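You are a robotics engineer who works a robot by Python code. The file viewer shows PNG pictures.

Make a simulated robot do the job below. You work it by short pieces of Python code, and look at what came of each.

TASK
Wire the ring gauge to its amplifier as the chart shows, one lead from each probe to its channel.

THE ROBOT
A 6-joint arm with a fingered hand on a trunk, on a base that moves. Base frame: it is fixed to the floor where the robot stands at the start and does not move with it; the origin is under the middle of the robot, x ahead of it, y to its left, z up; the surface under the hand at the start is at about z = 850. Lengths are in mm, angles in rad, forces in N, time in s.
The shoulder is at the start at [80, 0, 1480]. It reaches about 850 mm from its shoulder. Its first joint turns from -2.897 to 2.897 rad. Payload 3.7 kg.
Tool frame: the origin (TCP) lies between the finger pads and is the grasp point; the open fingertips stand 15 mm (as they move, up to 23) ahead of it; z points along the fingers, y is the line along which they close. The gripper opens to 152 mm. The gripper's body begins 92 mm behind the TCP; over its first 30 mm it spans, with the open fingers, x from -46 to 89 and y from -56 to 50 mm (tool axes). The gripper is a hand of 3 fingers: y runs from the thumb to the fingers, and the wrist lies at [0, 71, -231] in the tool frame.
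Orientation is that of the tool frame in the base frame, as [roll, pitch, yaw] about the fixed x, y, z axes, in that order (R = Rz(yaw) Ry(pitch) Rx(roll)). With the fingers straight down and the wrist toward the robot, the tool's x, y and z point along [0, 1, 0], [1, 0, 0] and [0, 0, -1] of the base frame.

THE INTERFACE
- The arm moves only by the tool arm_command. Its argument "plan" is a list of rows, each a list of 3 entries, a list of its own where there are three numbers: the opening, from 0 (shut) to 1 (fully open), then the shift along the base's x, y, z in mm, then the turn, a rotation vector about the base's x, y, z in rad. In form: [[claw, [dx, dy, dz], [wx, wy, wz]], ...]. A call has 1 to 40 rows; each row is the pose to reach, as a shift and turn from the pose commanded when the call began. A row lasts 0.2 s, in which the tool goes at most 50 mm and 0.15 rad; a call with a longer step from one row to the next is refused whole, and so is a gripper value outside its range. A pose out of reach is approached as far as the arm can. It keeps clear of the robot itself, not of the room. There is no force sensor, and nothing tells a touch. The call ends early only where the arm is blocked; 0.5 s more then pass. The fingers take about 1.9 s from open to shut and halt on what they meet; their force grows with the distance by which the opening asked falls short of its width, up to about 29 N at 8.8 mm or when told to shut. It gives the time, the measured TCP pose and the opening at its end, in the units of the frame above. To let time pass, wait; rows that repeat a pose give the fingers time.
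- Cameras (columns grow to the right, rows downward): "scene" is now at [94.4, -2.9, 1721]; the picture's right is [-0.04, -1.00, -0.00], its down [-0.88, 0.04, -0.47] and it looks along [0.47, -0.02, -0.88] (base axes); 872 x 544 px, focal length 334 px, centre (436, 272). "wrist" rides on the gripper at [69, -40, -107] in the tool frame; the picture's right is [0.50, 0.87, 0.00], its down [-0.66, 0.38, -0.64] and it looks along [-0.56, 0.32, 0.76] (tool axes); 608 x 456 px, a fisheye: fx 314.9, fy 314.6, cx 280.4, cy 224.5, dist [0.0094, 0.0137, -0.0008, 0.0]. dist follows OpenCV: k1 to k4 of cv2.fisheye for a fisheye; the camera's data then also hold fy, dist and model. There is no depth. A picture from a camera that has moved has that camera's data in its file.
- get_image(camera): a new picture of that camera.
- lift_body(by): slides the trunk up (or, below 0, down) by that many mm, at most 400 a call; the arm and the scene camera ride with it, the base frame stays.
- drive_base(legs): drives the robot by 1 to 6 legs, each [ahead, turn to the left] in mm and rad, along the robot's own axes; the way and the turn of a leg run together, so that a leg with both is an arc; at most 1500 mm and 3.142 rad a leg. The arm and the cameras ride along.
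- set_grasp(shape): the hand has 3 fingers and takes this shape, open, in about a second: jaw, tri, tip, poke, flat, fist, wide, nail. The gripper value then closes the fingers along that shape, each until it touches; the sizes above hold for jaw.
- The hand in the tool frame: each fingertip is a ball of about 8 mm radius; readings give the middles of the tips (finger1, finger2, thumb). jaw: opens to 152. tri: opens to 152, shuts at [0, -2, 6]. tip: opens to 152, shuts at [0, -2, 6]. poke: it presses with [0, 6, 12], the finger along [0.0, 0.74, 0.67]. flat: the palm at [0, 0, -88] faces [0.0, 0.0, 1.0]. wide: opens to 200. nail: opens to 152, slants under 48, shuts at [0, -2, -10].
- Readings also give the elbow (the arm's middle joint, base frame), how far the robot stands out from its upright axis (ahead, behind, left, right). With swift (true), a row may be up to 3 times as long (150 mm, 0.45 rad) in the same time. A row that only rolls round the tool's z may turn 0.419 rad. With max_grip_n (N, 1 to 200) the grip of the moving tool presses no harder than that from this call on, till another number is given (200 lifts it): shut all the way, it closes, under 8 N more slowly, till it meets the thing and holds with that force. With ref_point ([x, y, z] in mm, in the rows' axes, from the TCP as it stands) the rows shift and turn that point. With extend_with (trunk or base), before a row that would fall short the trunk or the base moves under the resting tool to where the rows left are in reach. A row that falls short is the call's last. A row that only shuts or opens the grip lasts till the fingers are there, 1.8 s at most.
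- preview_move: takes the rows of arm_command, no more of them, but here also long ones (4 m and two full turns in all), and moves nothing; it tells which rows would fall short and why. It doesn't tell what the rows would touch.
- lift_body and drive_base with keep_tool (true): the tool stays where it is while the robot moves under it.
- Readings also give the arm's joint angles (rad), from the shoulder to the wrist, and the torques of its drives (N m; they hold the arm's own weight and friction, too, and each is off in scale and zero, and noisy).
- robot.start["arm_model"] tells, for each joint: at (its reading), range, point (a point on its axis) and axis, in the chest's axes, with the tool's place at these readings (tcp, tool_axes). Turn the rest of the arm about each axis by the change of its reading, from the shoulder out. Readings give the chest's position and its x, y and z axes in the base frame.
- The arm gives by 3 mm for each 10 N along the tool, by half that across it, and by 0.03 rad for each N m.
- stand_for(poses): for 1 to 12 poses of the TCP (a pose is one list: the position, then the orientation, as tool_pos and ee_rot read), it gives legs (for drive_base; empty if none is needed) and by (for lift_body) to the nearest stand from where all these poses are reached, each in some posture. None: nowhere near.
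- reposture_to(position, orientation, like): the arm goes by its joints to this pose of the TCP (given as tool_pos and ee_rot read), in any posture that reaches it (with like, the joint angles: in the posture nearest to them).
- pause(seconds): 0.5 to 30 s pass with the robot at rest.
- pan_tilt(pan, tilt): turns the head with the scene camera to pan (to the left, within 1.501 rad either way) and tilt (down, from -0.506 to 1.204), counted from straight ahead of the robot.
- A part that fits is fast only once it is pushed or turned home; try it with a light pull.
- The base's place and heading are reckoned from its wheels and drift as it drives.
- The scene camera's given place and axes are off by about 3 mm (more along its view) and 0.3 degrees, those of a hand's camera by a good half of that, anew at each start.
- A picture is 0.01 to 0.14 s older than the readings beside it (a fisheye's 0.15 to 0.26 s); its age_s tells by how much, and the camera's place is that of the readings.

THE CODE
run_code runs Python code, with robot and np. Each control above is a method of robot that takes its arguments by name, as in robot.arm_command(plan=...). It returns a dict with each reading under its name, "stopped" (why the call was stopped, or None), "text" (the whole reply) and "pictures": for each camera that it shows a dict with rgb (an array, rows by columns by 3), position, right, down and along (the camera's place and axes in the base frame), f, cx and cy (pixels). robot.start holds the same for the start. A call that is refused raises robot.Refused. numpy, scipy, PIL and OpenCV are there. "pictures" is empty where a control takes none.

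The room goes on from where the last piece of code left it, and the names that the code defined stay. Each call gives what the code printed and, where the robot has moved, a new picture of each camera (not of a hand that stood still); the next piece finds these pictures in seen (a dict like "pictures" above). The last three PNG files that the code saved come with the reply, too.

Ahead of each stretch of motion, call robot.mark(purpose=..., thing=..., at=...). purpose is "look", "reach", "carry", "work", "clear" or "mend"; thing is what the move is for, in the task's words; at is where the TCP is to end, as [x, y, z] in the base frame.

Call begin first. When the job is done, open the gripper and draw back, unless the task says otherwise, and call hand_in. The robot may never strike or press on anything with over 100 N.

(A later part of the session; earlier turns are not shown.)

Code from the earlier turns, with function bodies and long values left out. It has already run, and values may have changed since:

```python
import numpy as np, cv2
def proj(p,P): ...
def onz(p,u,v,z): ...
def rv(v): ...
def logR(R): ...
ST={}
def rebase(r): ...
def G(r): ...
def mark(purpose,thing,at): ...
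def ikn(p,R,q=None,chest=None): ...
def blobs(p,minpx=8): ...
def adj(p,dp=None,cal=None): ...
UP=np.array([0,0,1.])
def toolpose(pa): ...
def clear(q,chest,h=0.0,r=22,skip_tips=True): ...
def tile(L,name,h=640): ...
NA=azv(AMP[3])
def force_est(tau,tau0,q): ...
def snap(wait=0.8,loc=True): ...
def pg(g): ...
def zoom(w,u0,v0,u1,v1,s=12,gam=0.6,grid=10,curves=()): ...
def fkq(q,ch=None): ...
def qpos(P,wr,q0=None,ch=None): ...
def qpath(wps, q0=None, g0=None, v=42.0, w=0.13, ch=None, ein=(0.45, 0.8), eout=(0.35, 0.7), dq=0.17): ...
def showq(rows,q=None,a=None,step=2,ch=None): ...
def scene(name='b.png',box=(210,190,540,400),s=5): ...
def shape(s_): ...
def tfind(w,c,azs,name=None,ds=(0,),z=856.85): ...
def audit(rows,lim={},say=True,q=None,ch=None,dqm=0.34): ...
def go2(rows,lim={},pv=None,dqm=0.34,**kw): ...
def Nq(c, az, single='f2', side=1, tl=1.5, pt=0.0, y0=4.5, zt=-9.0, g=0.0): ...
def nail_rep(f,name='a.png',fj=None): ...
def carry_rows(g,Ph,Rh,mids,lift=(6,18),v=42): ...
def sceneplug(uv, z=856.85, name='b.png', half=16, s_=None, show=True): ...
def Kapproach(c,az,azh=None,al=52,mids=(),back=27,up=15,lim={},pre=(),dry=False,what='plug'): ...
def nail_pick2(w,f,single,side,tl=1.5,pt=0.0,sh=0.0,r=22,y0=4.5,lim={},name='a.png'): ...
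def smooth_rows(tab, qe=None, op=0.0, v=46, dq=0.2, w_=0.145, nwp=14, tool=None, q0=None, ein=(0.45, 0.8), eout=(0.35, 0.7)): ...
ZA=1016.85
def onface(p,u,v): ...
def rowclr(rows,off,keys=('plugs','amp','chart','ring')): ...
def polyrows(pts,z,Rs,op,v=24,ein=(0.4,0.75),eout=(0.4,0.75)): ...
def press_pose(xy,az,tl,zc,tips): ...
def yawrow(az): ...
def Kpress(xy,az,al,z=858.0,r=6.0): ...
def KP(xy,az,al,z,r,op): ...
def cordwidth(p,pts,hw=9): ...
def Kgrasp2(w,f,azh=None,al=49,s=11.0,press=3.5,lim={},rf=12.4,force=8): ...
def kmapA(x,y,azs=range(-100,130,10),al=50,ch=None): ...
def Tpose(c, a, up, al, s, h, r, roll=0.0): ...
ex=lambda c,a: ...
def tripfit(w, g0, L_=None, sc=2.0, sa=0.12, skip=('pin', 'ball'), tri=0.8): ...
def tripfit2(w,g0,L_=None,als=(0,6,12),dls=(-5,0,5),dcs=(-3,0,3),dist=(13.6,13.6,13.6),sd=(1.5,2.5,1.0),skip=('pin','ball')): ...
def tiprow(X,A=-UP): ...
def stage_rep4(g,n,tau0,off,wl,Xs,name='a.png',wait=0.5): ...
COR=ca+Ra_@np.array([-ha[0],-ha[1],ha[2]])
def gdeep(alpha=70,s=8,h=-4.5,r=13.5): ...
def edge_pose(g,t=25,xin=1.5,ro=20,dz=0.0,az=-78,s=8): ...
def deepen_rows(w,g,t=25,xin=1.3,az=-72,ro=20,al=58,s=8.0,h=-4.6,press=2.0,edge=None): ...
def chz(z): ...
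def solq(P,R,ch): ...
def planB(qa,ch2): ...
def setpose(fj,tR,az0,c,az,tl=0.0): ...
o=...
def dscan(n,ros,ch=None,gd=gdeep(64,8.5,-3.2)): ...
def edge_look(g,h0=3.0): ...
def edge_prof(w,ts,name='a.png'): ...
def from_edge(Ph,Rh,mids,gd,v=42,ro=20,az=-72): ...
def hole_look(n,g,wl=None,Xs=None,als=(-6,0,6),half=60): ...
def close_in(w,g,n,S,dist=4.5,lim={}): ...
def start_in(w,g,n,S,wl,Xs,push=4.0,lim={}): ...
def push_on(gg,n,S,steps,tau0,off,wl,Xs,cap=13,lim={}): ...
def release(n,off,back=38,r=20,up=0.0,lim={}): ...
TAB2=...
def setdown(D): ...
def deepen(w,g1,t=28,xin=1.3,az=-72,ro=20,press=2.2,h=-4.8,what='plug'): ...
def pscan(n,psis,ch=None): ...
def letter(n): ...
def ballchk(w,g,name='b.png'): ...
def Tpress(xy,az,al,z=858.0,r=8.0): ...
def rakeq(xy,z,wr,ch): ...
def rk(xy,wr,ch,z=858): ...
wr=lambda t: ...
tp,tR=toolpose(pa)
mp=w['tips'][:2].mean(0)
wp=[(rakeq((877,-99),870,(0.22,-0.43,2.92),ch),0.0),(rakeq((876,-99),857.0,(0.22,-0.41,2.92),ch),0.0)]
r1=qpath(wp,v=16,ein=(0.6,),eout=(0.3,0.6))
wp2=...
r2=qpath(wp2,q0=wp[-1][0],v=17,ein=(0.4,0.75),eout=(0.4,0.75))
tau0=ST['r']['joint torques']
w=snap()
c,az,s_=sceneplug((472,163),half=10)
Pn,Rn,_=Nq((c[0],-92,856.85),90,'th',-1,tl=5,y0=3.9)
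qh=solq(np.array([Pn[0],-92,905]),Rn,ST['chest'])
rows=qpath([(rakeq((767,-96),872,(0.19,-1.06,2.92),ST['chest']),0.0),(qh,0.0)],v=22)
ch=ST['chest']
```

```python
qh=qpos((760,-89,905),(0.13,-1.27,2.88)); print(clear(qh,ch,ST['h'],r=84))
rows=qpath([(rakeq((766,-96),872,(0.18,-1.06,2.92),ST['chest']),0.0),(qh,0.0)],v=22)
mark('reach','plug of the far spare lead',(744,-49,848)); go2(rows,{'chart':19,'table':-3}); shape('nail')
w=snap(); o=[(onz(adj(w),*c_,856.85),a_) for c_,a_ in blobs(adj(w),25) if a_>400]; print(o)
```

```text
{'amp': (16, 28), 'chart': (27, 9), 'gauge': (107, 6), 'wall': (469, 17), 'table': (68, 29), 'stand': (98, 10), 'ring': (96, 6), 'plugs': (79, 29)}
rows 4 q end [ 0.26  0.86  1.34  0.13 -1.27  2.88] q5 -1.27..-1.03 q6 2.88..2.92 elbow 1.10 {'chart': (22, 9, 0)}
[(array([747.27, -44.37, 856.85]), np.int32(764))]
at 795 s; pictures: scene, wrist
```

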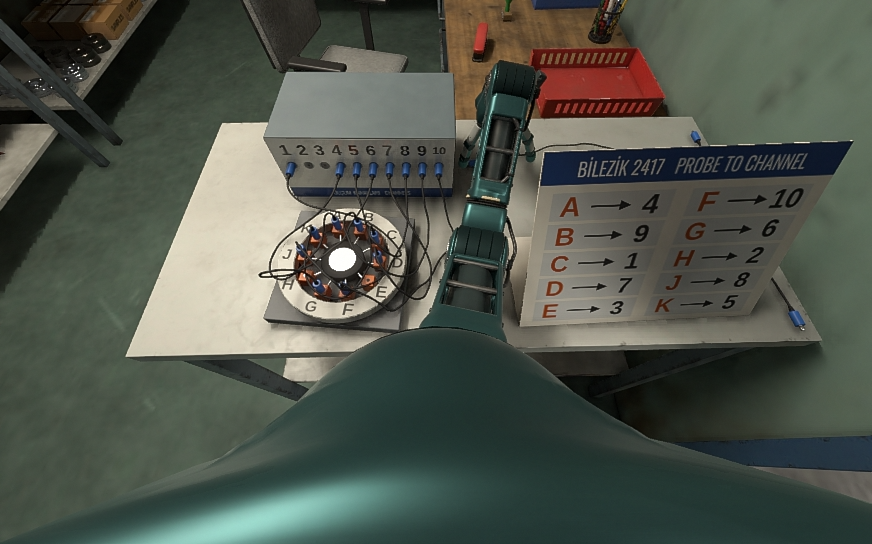

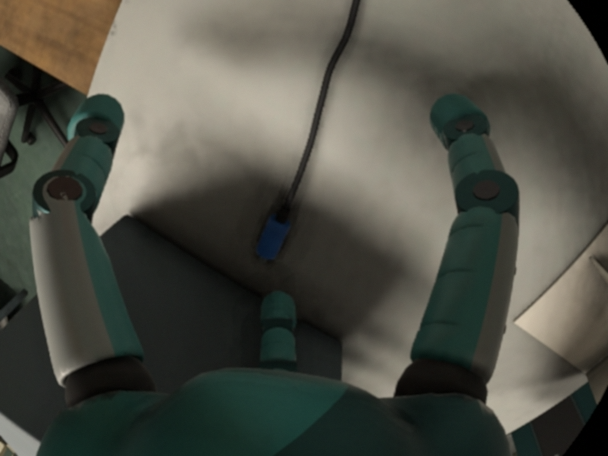

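```python
L_=[]; f=tfind(w,(747,-44),(92,100,108),L_,ds=(-3,0,3)); print(f,ST['cp']-toolpose(adj(w))[0])
E4=[COR+NA*t-UP*160 for t in np.linspace(0,200,25)]; L_.append(zoom(w,110,190,370,370,s=3,gam=0.45,curves=[(proj(adj(w),E4),(255,0,0))])); tile(L_,'a.png',h=500)
for az_ in (f['az'],f['az']+3):
  for tl,pt in ((2,0),(2,2)):
    P,R,_=Nq(f['c'],az_,'th',-1,tl=tl,pt=pt,y0=3.9); q=solq(P,R,ch); c_=clear(q,ch,ST['h'],r=21); print(az_,tl,pt,np.round(q,2),c_['amp'],c_['chart'])
```

```text
{'c': array([747.47, -47.12, 856.85]), 'a': array([-0.13,  0.99,  0.  ]), 'n': 43, 'inl': 23.862545347638772, 'rms': 0.31, 'az': 97.65994071736027, 'sd': array([0.4, 1.3])} [ 1.31 -0.25  2.02]
97.65994071736027 2 0 [ 0.24  0.9   1.12  0.27 -1.33  2.77] (3, 29) (33, 6)
97.65994071736027 2 2 [ 0.25  0.91  1.1   0.3  -1.33  2.77] (4, 29) (29, 6)
100.65994071736027 2 0 [ 0.25  0.9   1.11  0.31 -1.34  2.72] (5, 29) (30, 6)
100.65994071736027 2 2 [ 0.26  0.92  1.08  0.34 -1.34  2.72] (6, 29) (26, 6)
at 795 s; pictures: a.png
```

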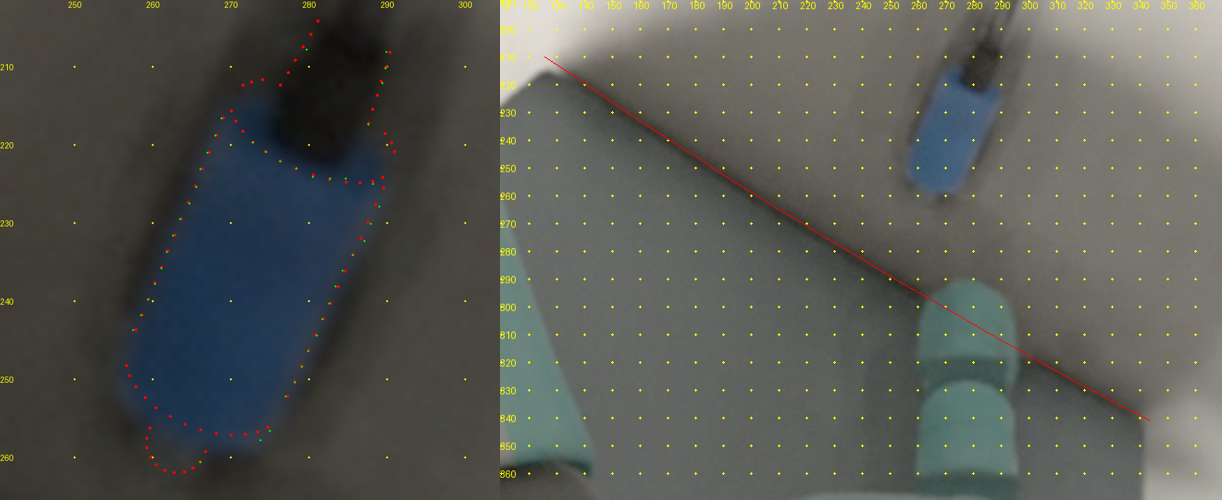

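```python
c4=np.array([747.3,-46.2,856.85]); Pn,Rn,_=Nq(c4,100,'th',-1,tl=2,pt=1.5,y0=3.9); Pl=Pn+UP*30+[0,-3,0]; Pa,Ra=ST['cp'].copy(),ST['cR'].copy(); dR=logR(Rn@Ra.T)
rows=[(Pa+(Pl-Pa)*u,rv(dR*min(1,u*1.0))@Ra,G(r_)) for u,r_ in ((0.03,76),(0.08,68),(0.15,60),(0.24,52),(0.35,44),(0.48,36),(0.62,28),(0.76,21),(0.9,21),(1.0,21))]
rowclr(rows,0*Pa,keys=('amp','chart')); go2(rows,{'amp':2,'chart':20},max_grip_n=29)
w=snap(); L_=[]; f=tfind(w,c4[:2],(93,98,103),L_,ds=(-2,0,2)); print(f,'cmd-tool',ST['cp']-toolpose(adj(w))[0]); tile(L_,'a.png',h=420)
```

```text
[ 0.26  0.87  1.33  0.13 -1.27  2.88] {'amp': (20, 29), 'chart': (26, 9)}
[ 0.26  0.87  1.32  0.14 -1.28  2.87] {'amp': (21, 29), 'chart': (26, 9)}
[ 0.26  0.88  1.31  0.16 -1.29  2.86] {'amp': (21, 29), 'chart': (26, 9)}
[ 0.26  0.88  1.29  0.18 -1.31  2.85] {'amp': (20, 29), 'chart': (26, 9)}
[ 0.26  0.89  1.27  0.2  -1.32  2.84] {'amp': (19, 29), 'chart': (25, 9)}
[ 0.26  0.9   1.25  0.23 -1.34  2.82] {'amp': (18, 29), 'chart': (25, 9)}
[ 0.26  0.92  1.21  0.25 -1.36  2.8 ] {'amp': (16, 29), 'chart': (25, 6)}
[ 0.26  0.93  1.18  0.28 -1.38  2.78] {'amp': (14, 29), 'chart': (25, 6)}
[ 0.26  0.94  1.14  0.3  -1.39  2.77] {'amp': (10, 29), 'chart': (25, 6)}
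[ 0.26  0.96  1.11  0.32 -1.41  2.75] {'amp': (8, 29), 'chart': (24, 6)}
rows 10 q end [ 0.26  0.96  1.11  0.32 -1.41  2.75] q5 -1.41..-1.27 q6 2.75..2.88 elbow 1.26 {'amp': (8, 29, 9), 'chart': (24, 6, 9)}
{'c': array([748.05, -46.11, 856.85]), 'a': array([-0.12,  0.99, -0.  ]), 'n': 42, 'inl': 18.451839858751754, 'rms': 0.55, 'az': 96.8735142524204, 'sd': array([0.3, 1.2])} cmd-tool [-1.47 -1.63  1.59]
at 797 s; pictures: scene, wrist, a.png
```

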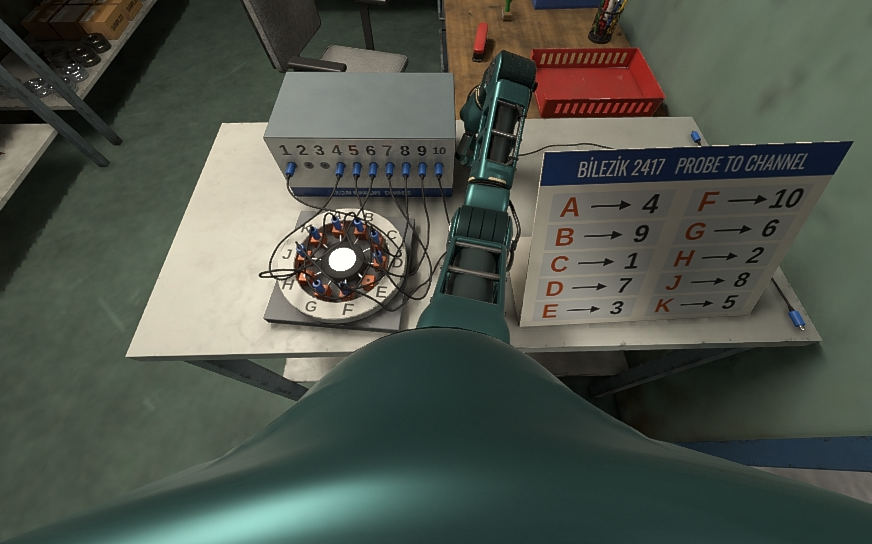

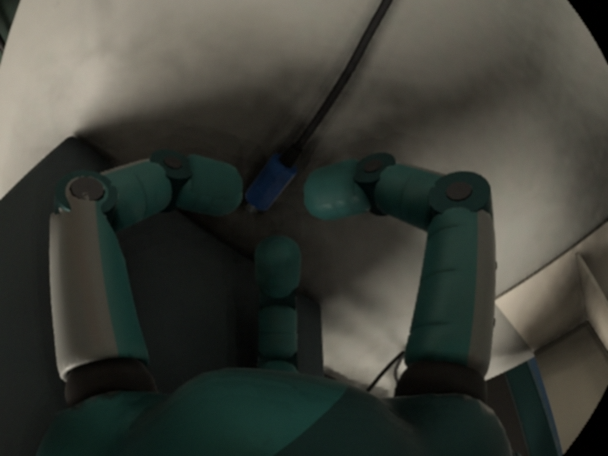

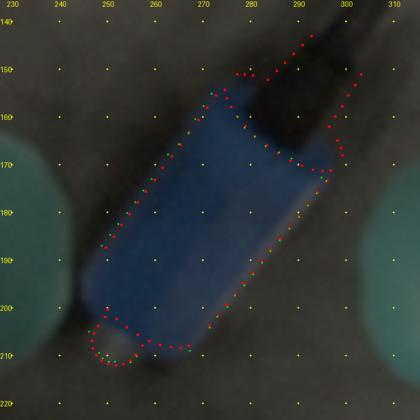

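```python
print(w['tips']); f_=dict(f); f_['az']=99.0; f_['c']=f['c']+f['a']*0.5
w,fj=nail_pick2(w,f_,'th',-1,tl=2,pt=1.0,sh=0.0,r=20.5,y0=3.9,lim={'amp':0,'chart':18})
```

```text
[[ 18.1  11.8 -10.5]
 [-19.   10.7  -9.7]
 [  0.1 -23.   -9.2]]
rows 4 q end [ 0.25  0.91  1.1   0.3  -1.34  2.75] q5 -1.37..-1.34 q6 2.75..2.76 elbow 1.30 {'amp': (5, 29, 0), 'chart': (28, 6, 0), 'table': (25, 19, 2)}
in hand c [-1.12 -4.65 -9.67] a [-0.99 -0.1   0.03] fingers (along,lat,up) [-16.88  11.32   1.06  11.75  13.49   1.36   0.01 -13.22  -0.37] plug at [747.38 -45.01 856.85] cmd-tool [-0.26 -1.07  1.2 ]
at 799 s; pictures: scene, wrist, a.png
```

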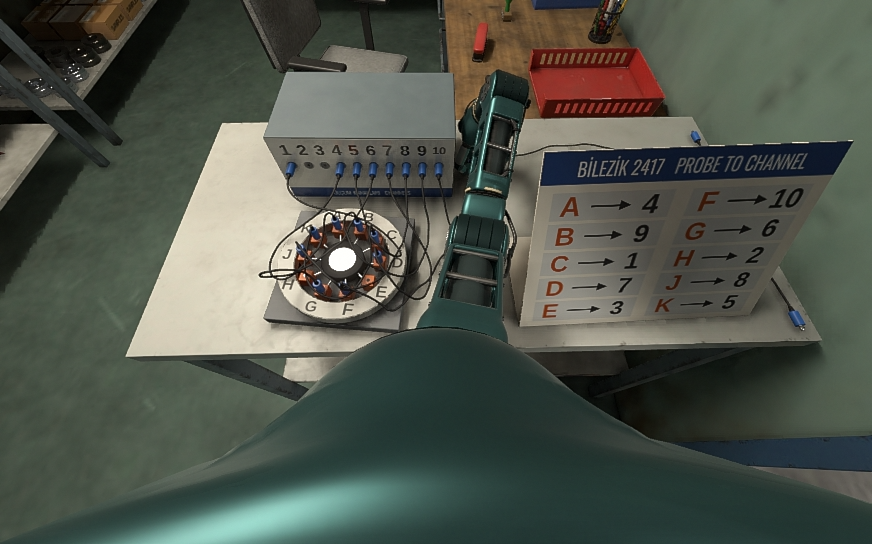

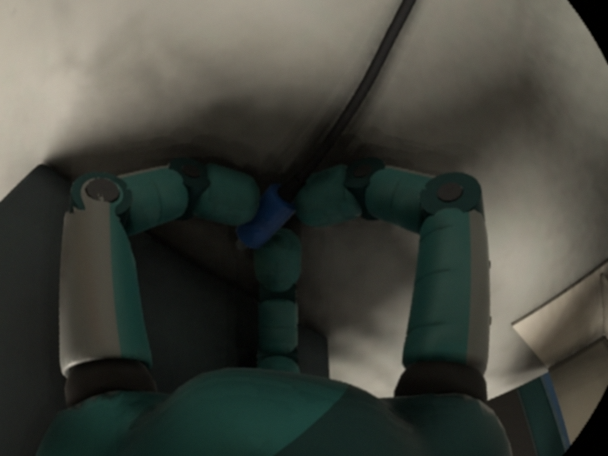

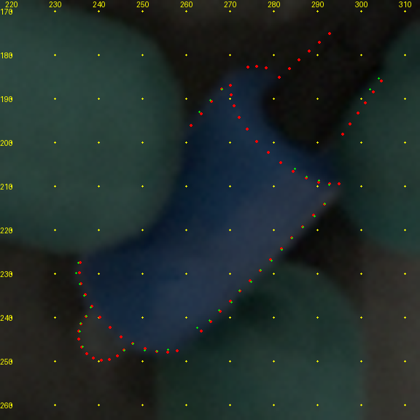

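```python
tp,tR=toolpose(adj(w)); a_w=tR@fj['a']; az0=np.degrees(np.arctan2(a_w[1],a_w[0])); print(az0)
Pa,Ra=ST['cp'].copy(),ST['cR'].copy(); Ps,Rs=setpose(fj,tR,az0,(719,176,ZA),32)
rows=[(Pa+UP*z+[0,-z*0.15,0],Ra,0.0) for z in (7,15)]; q=ikn(*rows[-1][:2]); o=[clear(q,chz(z),ST['h'],r=16) for z in np.linspace(1180,1430,9)]; print([(c_['amp'][0],c_['chart'][0]) for c_ in o]); assert min(c_['chart'][0] for c_ in o)>15
mark('carry',"spare lead's plug onto the amplifier's top",Ps)
go2(rows,{'table':-3,'chart':16,'amp':2},max_grip_n=5)
r=robot.lift_body(by=252); rebase(r); print(ST['chest'],ST['cp']-ST['p'])
w,fj=nail_rep(f,fj=fj)
qe=solq(Ps+UP*12,Rs,ST['chest']); print(qe)
TAB3=[(0.1,(680,-38,1095),0.2,-1.55,2.5),(0.23,(625,-10,1078),0.1,-1.77,2.05)]+TAB2[2:]
rows=smooth_rows(TAB3,qe,0.0,nwp=20); showq(rows,step=4); audit(rows,{'amp':-7})
```

```text
93.46459993150836
[(8, 27), (8, 22), (8, 17), (8, 18), (16, 30), (31, 51), (49, 72), (72, 94), (99, 118)]
rows 2 q end [ 0.25  0.93  1.11  0.3  -1.37  2.76] q5 -1.37..-1.35 q6 2.75..2.76 elbow 1.31 {'amp': (7, 29, 0), 'chart': (27, 6, 1)}
t 803.9 p [743.5, -49.7, 1112.9] e [-3.112, 0.023, -1.411] gap 19.0 tips [[14.6, 9.0, -11.1], [-14.6, 8.6, -9.9], [-0.1, -17.0, -9.8]] 
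  q [0.255, 0.935, 0.0, 1.107, 0.309, -1.377, 2.758] tau [0.58, 20.71, -0.74, 5.56, 0.06, 0.63, 0.1] chest [65.7, 84.2, 1428.4] stop None
[  65.7   84.2 1428.4] [0. 0. 0.]
in hand c [-1.45 -4.58 -8.84] a [-1.   -0.09  0.  ] fingers (along,lat,up) [-17.25  12.03   2.18  11.87  14.34   1.11  -0.2  -12.5    0.96] plug at [ 747.42  -47.38 1122.54] cmd-tool [ 0.13 -0.42 -0.62]
[-0.31  0.84  0.94 -0.66 -1.48 -1.97]
0 [ 738.  -49. 1111.] [ 0.25  0.88  1.21  0.3  -1.4   2.74] z [ 0. -0. -1.] 
4 [ 661.  -31. 1089.] [ 0.14  0.58  1.71  0.17 -1.62  2.39] z [ 0.1 -0.3 -0.9] 
8 [ 620.   -4. 1078.] [ 0.01  0.43  1.91  0.08 -1.79  1.94] z [ 0.2 -0.5 -0.8] 
12 [ 604.   20. 1078.] [-0.08  0.28  2.07  0.03 -1.87  1.44] z [ 0.5 -0.6 -0.7] 
16 [ 602.   40. 1080.] [-0.11  0.16  2.17 -0.04 -1.88  0.89] z [ 0.7 -0.5 -0.5] 
20 [ 602.   55. 1087.] [-0.08  0.09  2.24 -0.12 -1.88  0.28] z [ 0.9 -0.2 -0.4] 
24 [ 606.   72. 1087.] [-0.05  0.09  2.24 -0.22 -1.86 -0.33] z [ 0.9  0.  -0.4] 
28 [ 622.   91. 1085.] [-0.05  0.17  2.17 -0.33 -1.79 -0.91] z [ 0.8  0.2 -0.5] 
32 [ 652.  118. 1079.] [-0.11  0.3   2.01 -0.43 -1.67 -1.43] z [ 0.6  0.3 -0.7] 
36 [ 695.  152. 1062.] [-0.22  0.5   1.68 -0.55 -1.52 -1.85] z [ 0.4  0.2 -0.9] 
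40 [ 716.  179. 1021.] [-0.31  0.81  1.01 -0.66 -1.48 -1.97] z [ 0.1  0.  -1. ] 
41 [ 716.  179. 1019.] [-0.31  0.84  0.94 -0.66 -1.48 -1.97] z [ 0. -0. -1.] 
rows 42 q end [-0.31  0.84  0.94 -0.66 -1.48 -1.97] q5 -1.88..-1.40 q6 -1.97..2.74 elbow 0.46 {'amp': (-6, 17, 41)}
at 805 s; pictures: scene, wrist, a.png
```

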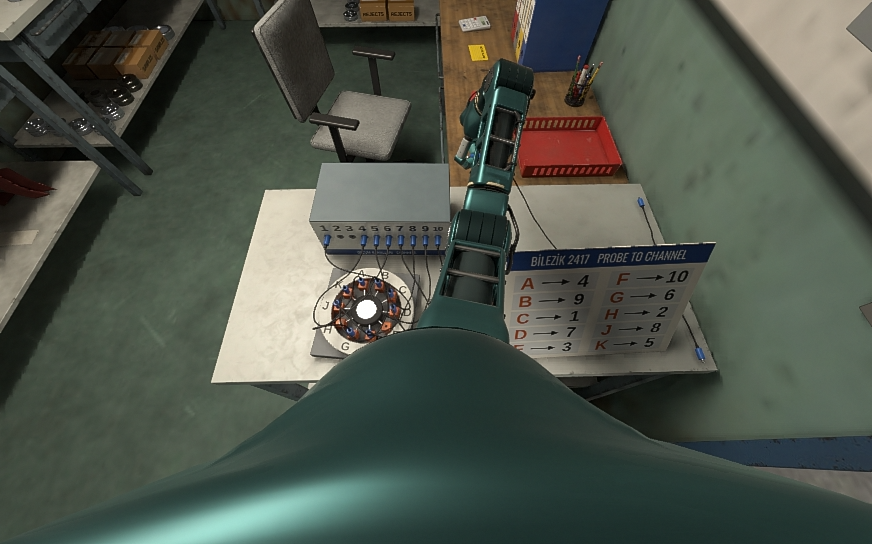

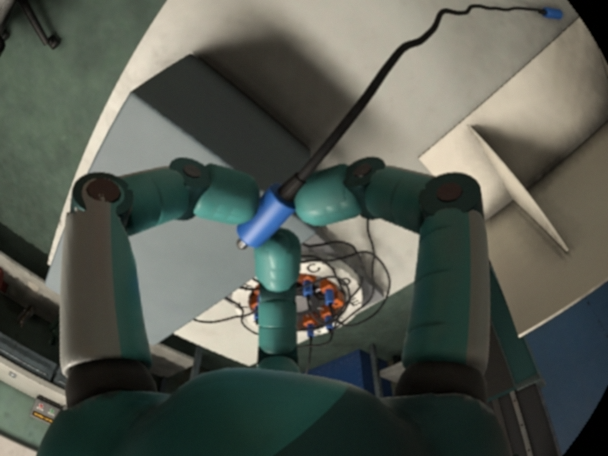

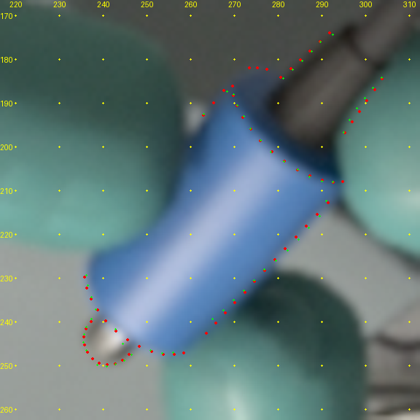

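```python
print(onz(adj(w),553,13,856.85))
TAB3=[(0.1,(685,-38,1095),0.2,-1.55,2.5),(0.23,(635,-10,1078),0.1,-1.77,2.05),(0.4,(614,30,1078),0,-1.86,1.2),(0.57,(614,60,1088),-0.15,-1.86,0.1),(0.74,(634,95,1085),-0.35,-1.77,-1.0),(0.9,(697,152,1062),-0.55,-1.52,-1.85)]
rows=smooth_rows(TAB3,qe,0.0,nwp=20); go2(rows,{'amp':-7},max_grip_n=5)
w,fj=nail_rep(f,fj=fj); s_=scene('b.png',box=(290,130,680,380),s=4)
```

```text
[ 566.83 -359.92  856.85]
rows 41 q end [-0.31  0.84  0.94 -0.66 -1.48 -1.97] q5 -1.86..-1.40 q6 -1.97..2.74 elbow 0.49 {'amp': (-6, 17, 40)}
in hand c [-2.01 -4.37 -8.47] a [-0.99 -0.12  0.03] fingers (along,lat,up) [-18.99  10.43   0.86  10.5   14.41   2.65  -0.46 -12.76   1.32] plug at [ 719.62  177.92 1027.77] cmd-tool [-0.05 -1.18 -0.14]
at 815 s; pictures: scene, wrist, a.png, b.png
```

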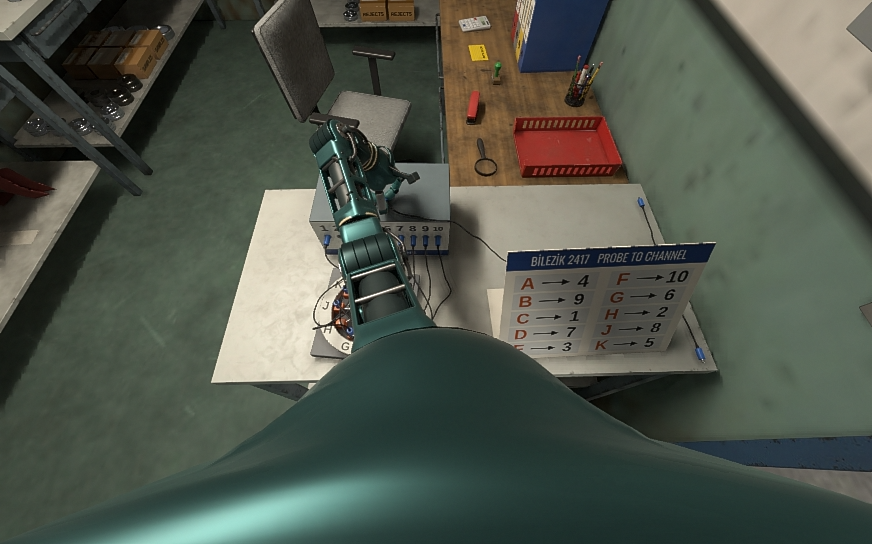

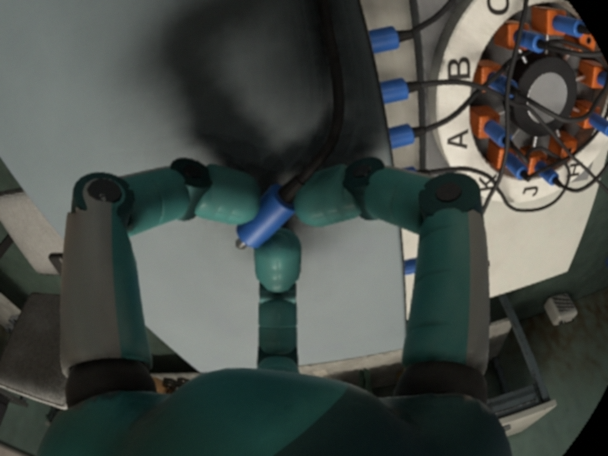

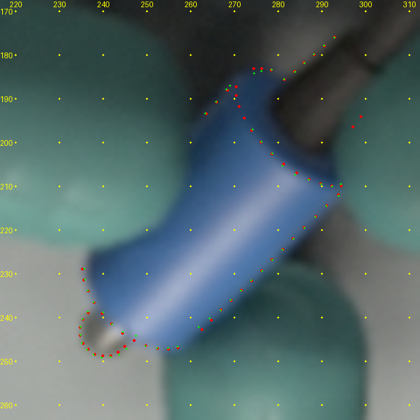

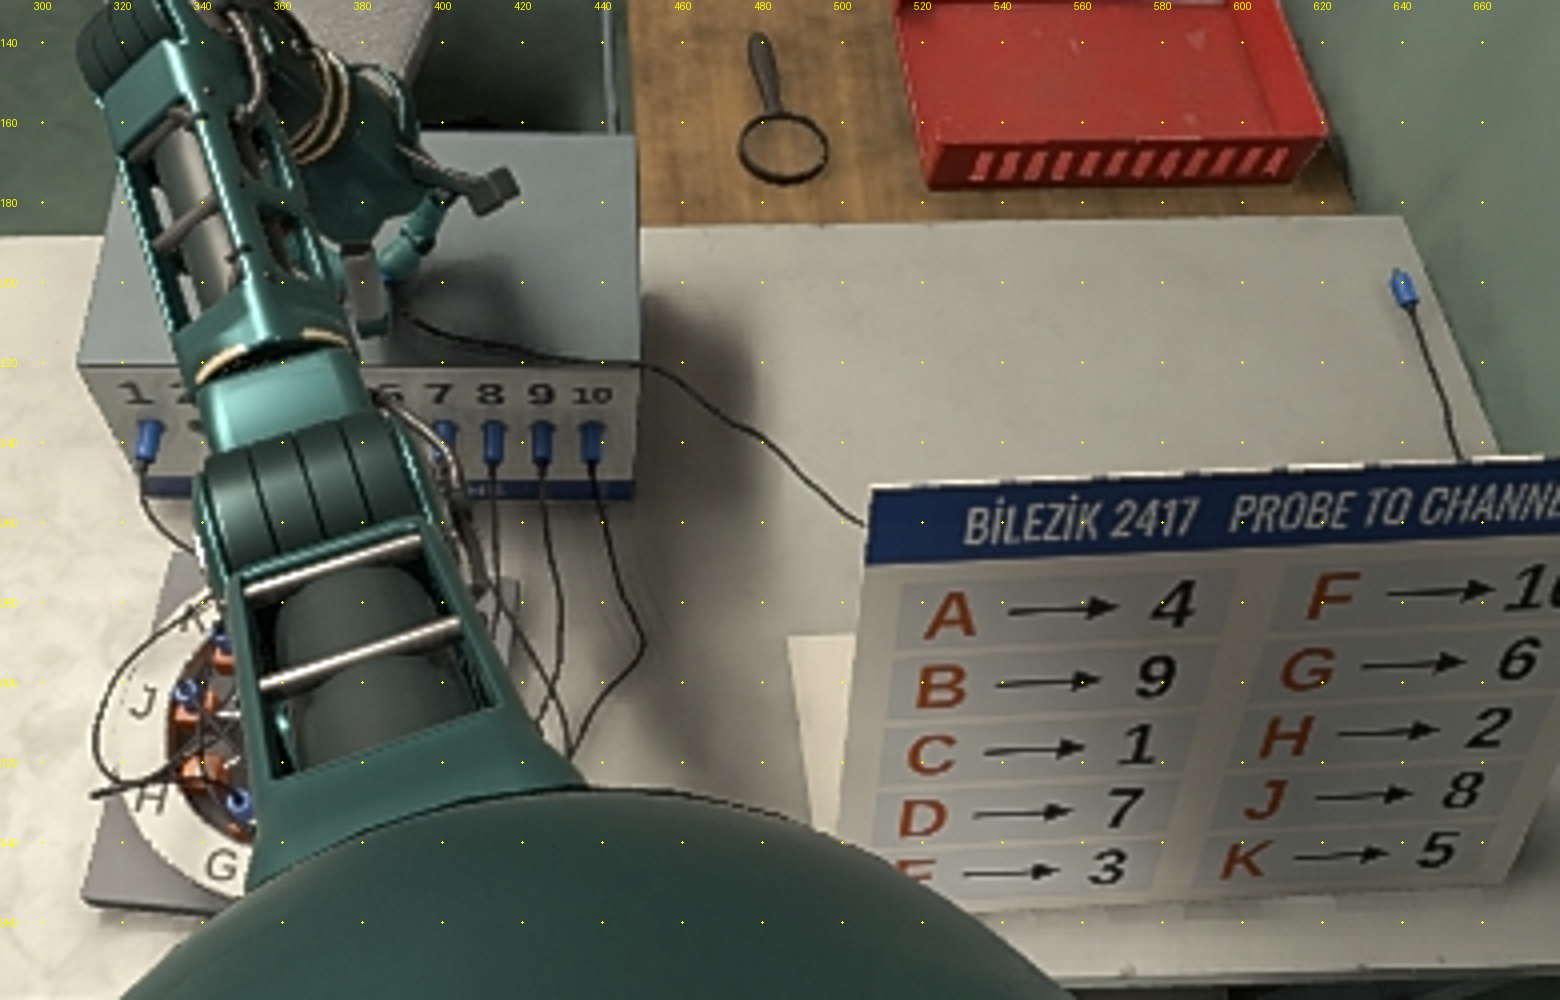

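```python
print(kmapA(752,180,range(0,70,5)))
Pa,Ra=ST['cp'].copy(),ST['cR'].copy(); D=np.array([35,6,0.]); rows=[(Pa+D*u+UP*z,Ra,0.0) for u,z in ((0.15,2),(0.5,4),(0.85,2),(1.0,-3))]
go2(rows,{'amp':-10},max_grip_n=5); s_=scene('b.png',box=(340,150,540,290),s=7)
```

```text
0..0 5..5 10..10 15..15 20..20 25..25 30..30 35..35 40..40 45..45 50..50
rows 4 q end [-0.31  1.08  0.42 -0.7  -1.25 -1.8 ] q5 -1.46..-1.25 q6 -1.96..-1.80 elbow 1.26 {'amp': (-9, 17, 3)}
at 817 s; pictures: scene, wrist, b.png
```

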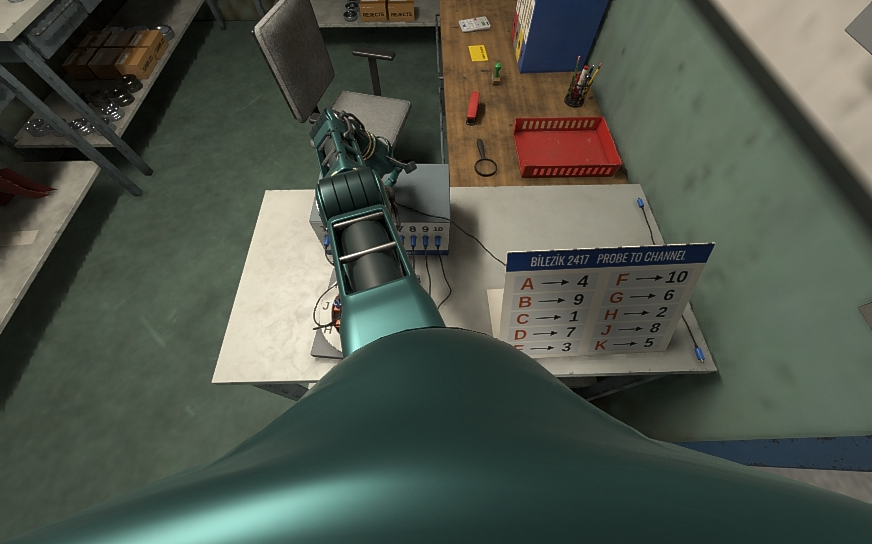

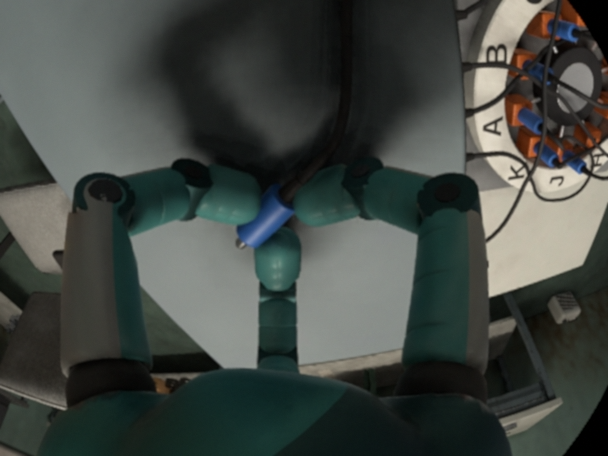

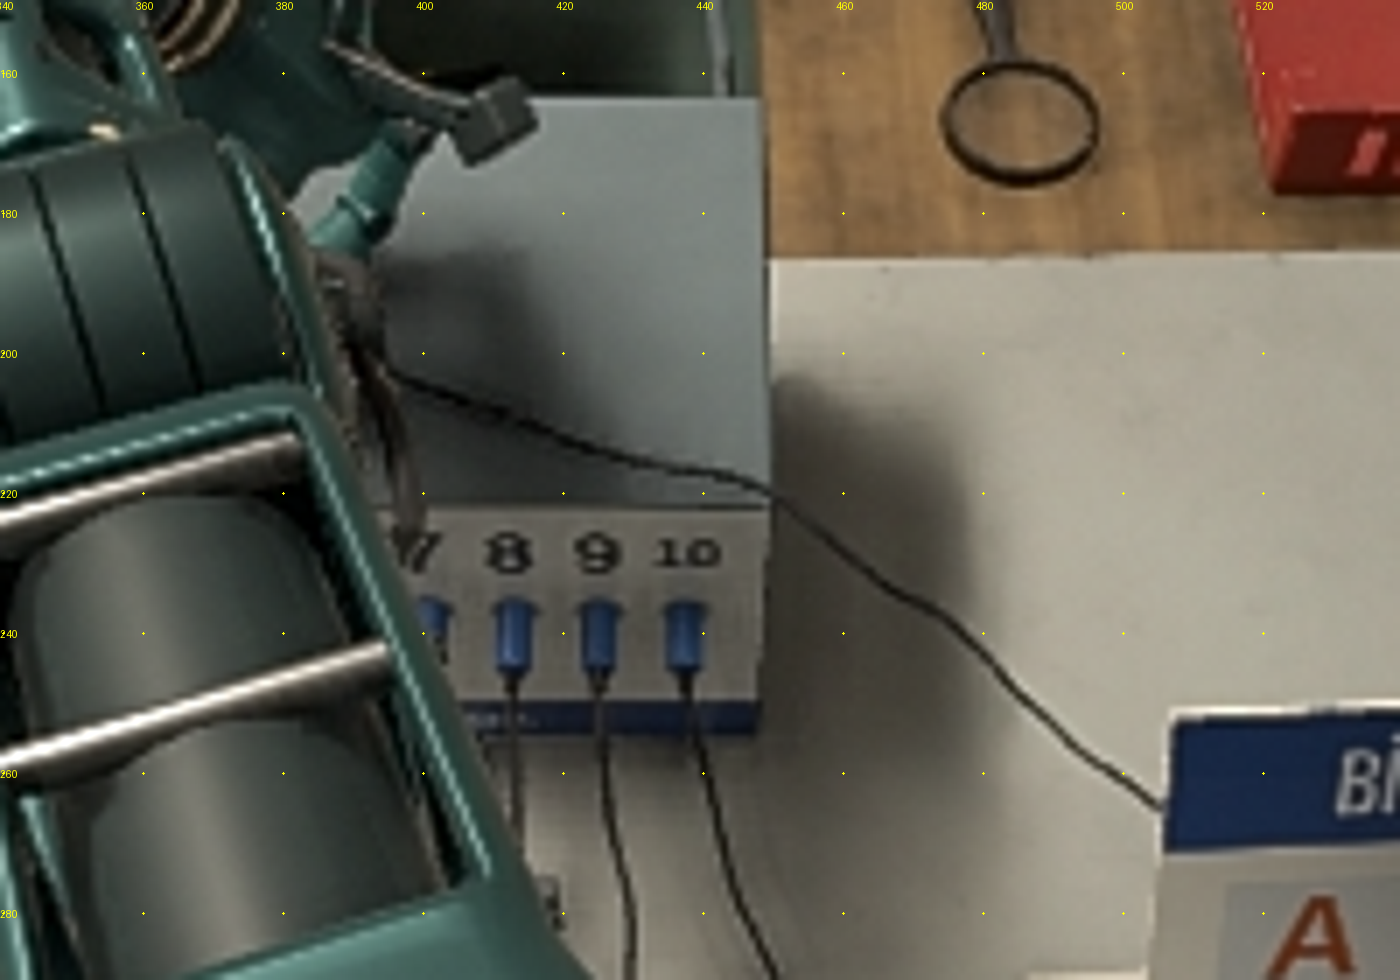

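```python
def setdown(D,c0):
    Pa,Ra=ST['cp'].copy(),ST['cR'].copy(); D=np.array(D,float)
    rows=[(Pa+D*[0.7,0.7,0.5],Ra,0.0),(Pa+D,Ra,0.0)]
    mark('carry',"spare lead's plug onto the amplifier's top",Pa+D); go2(rows,{'amp':-22},max_grip_n=5)
    mark('clear',"spare lead's plug on the amplifier's top",Pa+D+UP*48); go2([(Pa+D,Ra,G(24)),(Pa+D+UP*7,Ra,G(24)),(Pa+D+UP*24+[-2,0,0],Ra,G(30)),(Pa+D+UP*42+[-10,0,0],Ra,G(40)),(Pa+D+UP*48+[-14,0,0],Ra,G(48))],{'amp':-22},max_grip_n=29)
    shape('jaw'); w=snap(); o=[(onz(adj(w),*c_,ZA),a_) for c_,a_ in blobs(adj(w),25) if a_>400]; c=min(o,key=lambda x:np.linalg.norm(x[0][:2]-c0))[0]
    L_=[]; f=tfind(w,c[:2],(24,32,40,48),L_,ds=(-3,0,3),z=ZA); print(f); tile(L_,'a.png',h=420); return w,f
w=snap(); tp,tR=toolpose(adj(w)); cw=tp+tR@fj['c']; print(cw,ST['cp']-tp)
w,f=setdown([-4,-1,-8.6],(750,182))
```

```text
[ 755.41  183.28 1024.58] [-0.84 -0.55  0.05]
rows 2 q end [-0.3   1.05  0.45 -0.7  -1.25 -1.8 ] q5 -1.26..-1.25 q6 -1.81..-1.80 elbow 1.44 {'amp': (-18, 17, 1)}
rows 5 q end [-0.31  0.94  0.87 -0.66 -1.5  -1.99] q5 -1.50..-1.25 q6 -1.99..-1.80 elbow 1.34 {'amp': (-18, 17, 0)}
{'c': array([ 750.98,  184.91, 1016.85]), 'a': array([0.89, 0.46, 0.  ]), 'n': 71, 'inl': 63.56766809786692, 'rms': 0.37, 'az': 27.46889642662651, 'sd': array([0.1, 0.4])}
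at 821 s; pictures: scene, wrist, a.png
```

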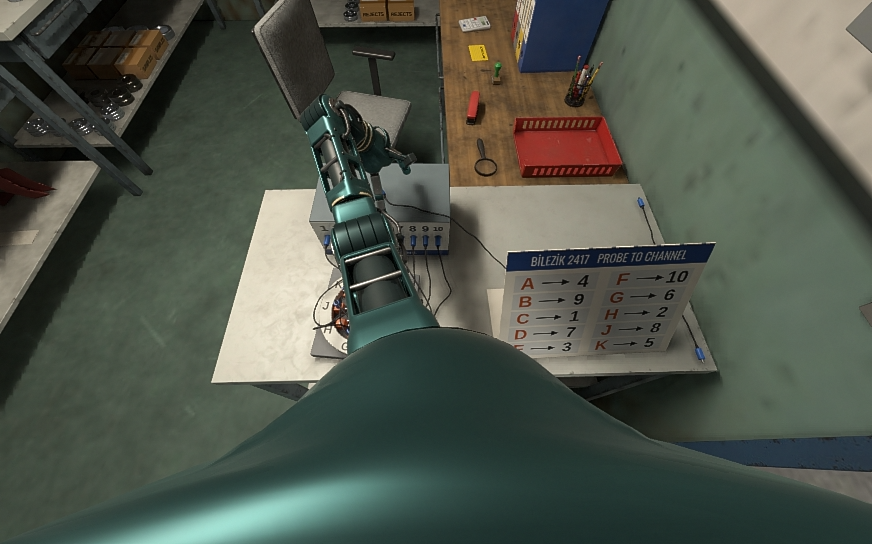

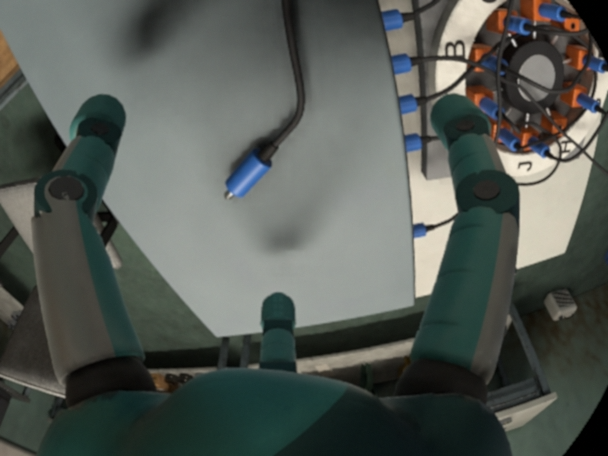

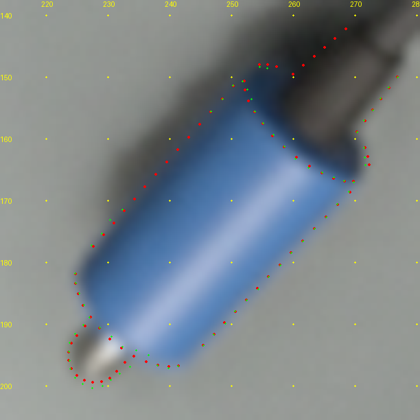

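```python
c=f['c'].copy(); az=f['az']; f0=dict(f)
mids=((0.3,(728,176,1088),G(55)),(0.7,(722,170,1078),G(22)))
rows=Kapproach(c,az,az-1,51,mids=mids,back=25,up=14,dry=True)
w,f=Kapproach(c,az,az-1,51,mids=mids,back=25,up=14,what="spare lead's plug on the amplifier's top")
```

```text
0 [ 735.  183. 1054.] [-0.3   0.91  0.92 -0.64 -1.5  -1.96] z [ 0.1  0.  -1. ] 
2 [ 740.  181. 1056.] [-0.26  0.81  1.13 -0.57 -1.52 -1.84] z [ 0.2  0.2 -1. ] 
4 [ 741.  179. 1066.] [-0.22  0.7   1.35 -0.49 -1.53 -1.69] z [ 0.4  0.3 -0.9] 
6 [ 736.  177. 1081.] [-0.18  0.6   1.54 -0.39 -1.55 -1.52] z [ 0.5  0.4 -0.8] 
8 [ 729.  176. 1089.] [-0.14  0.53  1.65 -0.28 -1.58 -1.33] z [ 0.6  0.5 -0.7] 
10 [ 727.  176. 1084.] [-0.1   0.49  1.66 -0.16 -1.6  -1.12] z [ 0.6  0.5 -0.6] 
12 [ 725.  176. 1080.] [-0.07  0.47  1.66 -0.04 -1.63 -0.91] z [ 0.7  0.5 -0.5] 
14 [ 724.  175. 1078.] [-0.05  0.45  1.66  0.09 -1.66 -0.7 ] z [ 0.7  0.5 -0.4] 
16 [ 723.  172. 1077.] [-0.02  0.44  1.66  0.21 -1.68 -0.48] z [ 0.8  0.5 -0.4] 
18 [ 722.  170. 1078.] [-0.    0.43  1.66  0.34 -1.71 -0.26] z [ 0.8  0.4 -0.4] 
20 [ 723.  169. 1076.] [ 0.01  0.45  1.62  0.47 -1.74 -0.04] z [ 0.8  0.4 -0.4] 
22 [ 728.  169. 1068.] [ 0.03  0.49  1.54  0.59 -1.76  0.17] z [ 0.8  0.3 -0.5] 
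24 [ 731.  172. 1062.] [ 0.04  0.56  1.43  0.71 -1.79  0.38] z [ 0.7  0.3 -0.6] 
26 [ 732.  175. 1061.] [ 0.04  0.59  1.37  0.77 -1.8   0.49] z [ 0.7  0.3 -0.6] 
rows 27 q end [ 0.04  0.59  1.37  0.77 -1.8   0.49] q5 -1.80..-1.50 q6 -1.96..0.49 elbow 0.81 {'amp': (15, 17, 2)}
rows 27 q end [ 0.04  0.59  1.37  0.77 -1.8   0.49] q5 -1.80..-1.50 q6 -1.96..0.49 elbow 0.81 {'amp': (15, 17, 2)}
{'c': array([ 750.99,  184.33, 1016.85]), 'a': array([ 0.89,  0.46, -0.  ]), 'n': 47, 'inl': 34.82429260541124, 'rms': 0.4, 'az': 27.343825950699063, 'sd': array([0.2, 0.5])} cmd-tool [-1.42  0.12 -0.2 ]
at 827 s; pictures: scene, wrist, a.png
```

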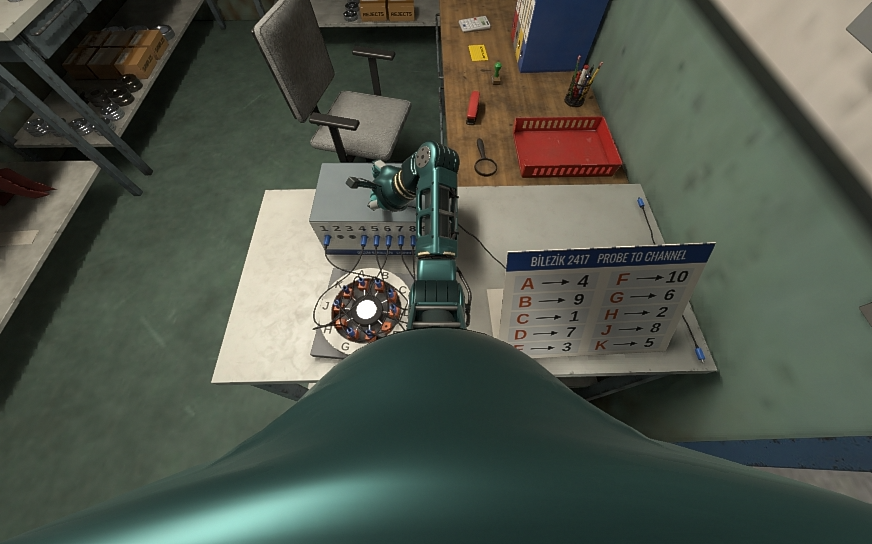

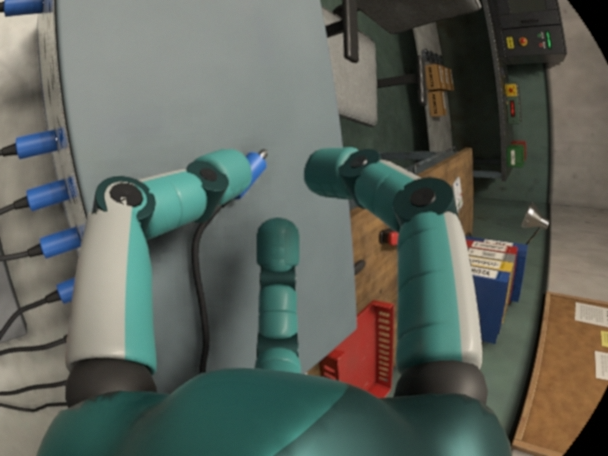

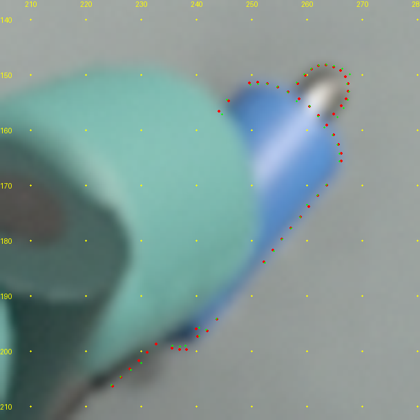

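```python
w,f2,g=Kgrasp2(w,f,azh=None,al=51,s=10.8,press=3.5,rf=13.8,force=7,lim={'amp':-12}); pg(g)
assert f2['n']>30 and 7<g['fingers'][1:,0].mean()+12.85<13 and g['h']<4.2
Ph,Rh=edge_pose(g,t=60,xin=1.0,ro=22,az=-71,dz=8,s=9)
rows=carry_rows(g,Ph,Rh,[(0.25,(735,165,1052)),(0.6,(660,105,1058)),(0.92,(638,52,1040))],lift=(6,16),v=38)
mark('carry',"spare lead's plug to the amplifier's top edge for a deeper grip",Ph); go2(rows,{'amp':-3},max_grip_n=7)
w,g1=edge_look(g); edge_prof(w,None,'b.png')
```

```text
rows 6 q end [ 0.03  0.63  1.16  0.75 -1.68  0.37] q5 -1.77..-1.68 q6 0.37..0.46 elbow 0.99 {'amp': (-2, 22, 4)}
cmd-tool [ 0.22 -0.27 -2.4 ] c [ 749.25  184.64 1016.85] az 28.2 n 43 rms 0.41 fingers [  5.84  -0.45  17.53  -3.15 -11.87   2.22  -2.6   13.52   2.87] s=10.0 h=2.5
gap 21.2 r [ 9.55 14.13 15.51] z [1.6 4.3 4. ] half 12.70
c [-6.64 -4.07  7.99] a [0.55 0.3  0.78] tip [ 5.66  2.61 25.48] rms 0.41 43 alpha 51.3 fing [  5.84  -0.44  17.53  -3.15 -11.87   2.22  -2.6   13.52   2.87]
rows 18 q end [-0.31  0.21  1.76 -0.46 -0.98  2.46] q5 -1.71..-0.98 q6 0.38..2.46 elbow 0.51 {'amp': (4, 22, 0)}
gap 16.2 r [13.26 15.76 15.  ] z [3.8 6.  5.8] half 13.33
scores [(27.3, 48), (27.1, 48), (26.9, 48), (26.7, 48), (26.7, 47), (26.7, 48)]
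c [-7.3  -3.88  9.91] a [0.58 0.33 0.74] tip [ 5.78  3.53 26.51] rms 0.48 41 alpha 47.8 fing [  9.92   0.27  20.05  -2.77 -13.3    2.85  -2.4   13.35   3.39]
   sd [0.8 1.6]
cmd-tool [ 0.16  0.77 -0.24]
camera [  0.03 120.79 145.04]
at 832 s; pictures: scene, wrist, a.png, b.png
```

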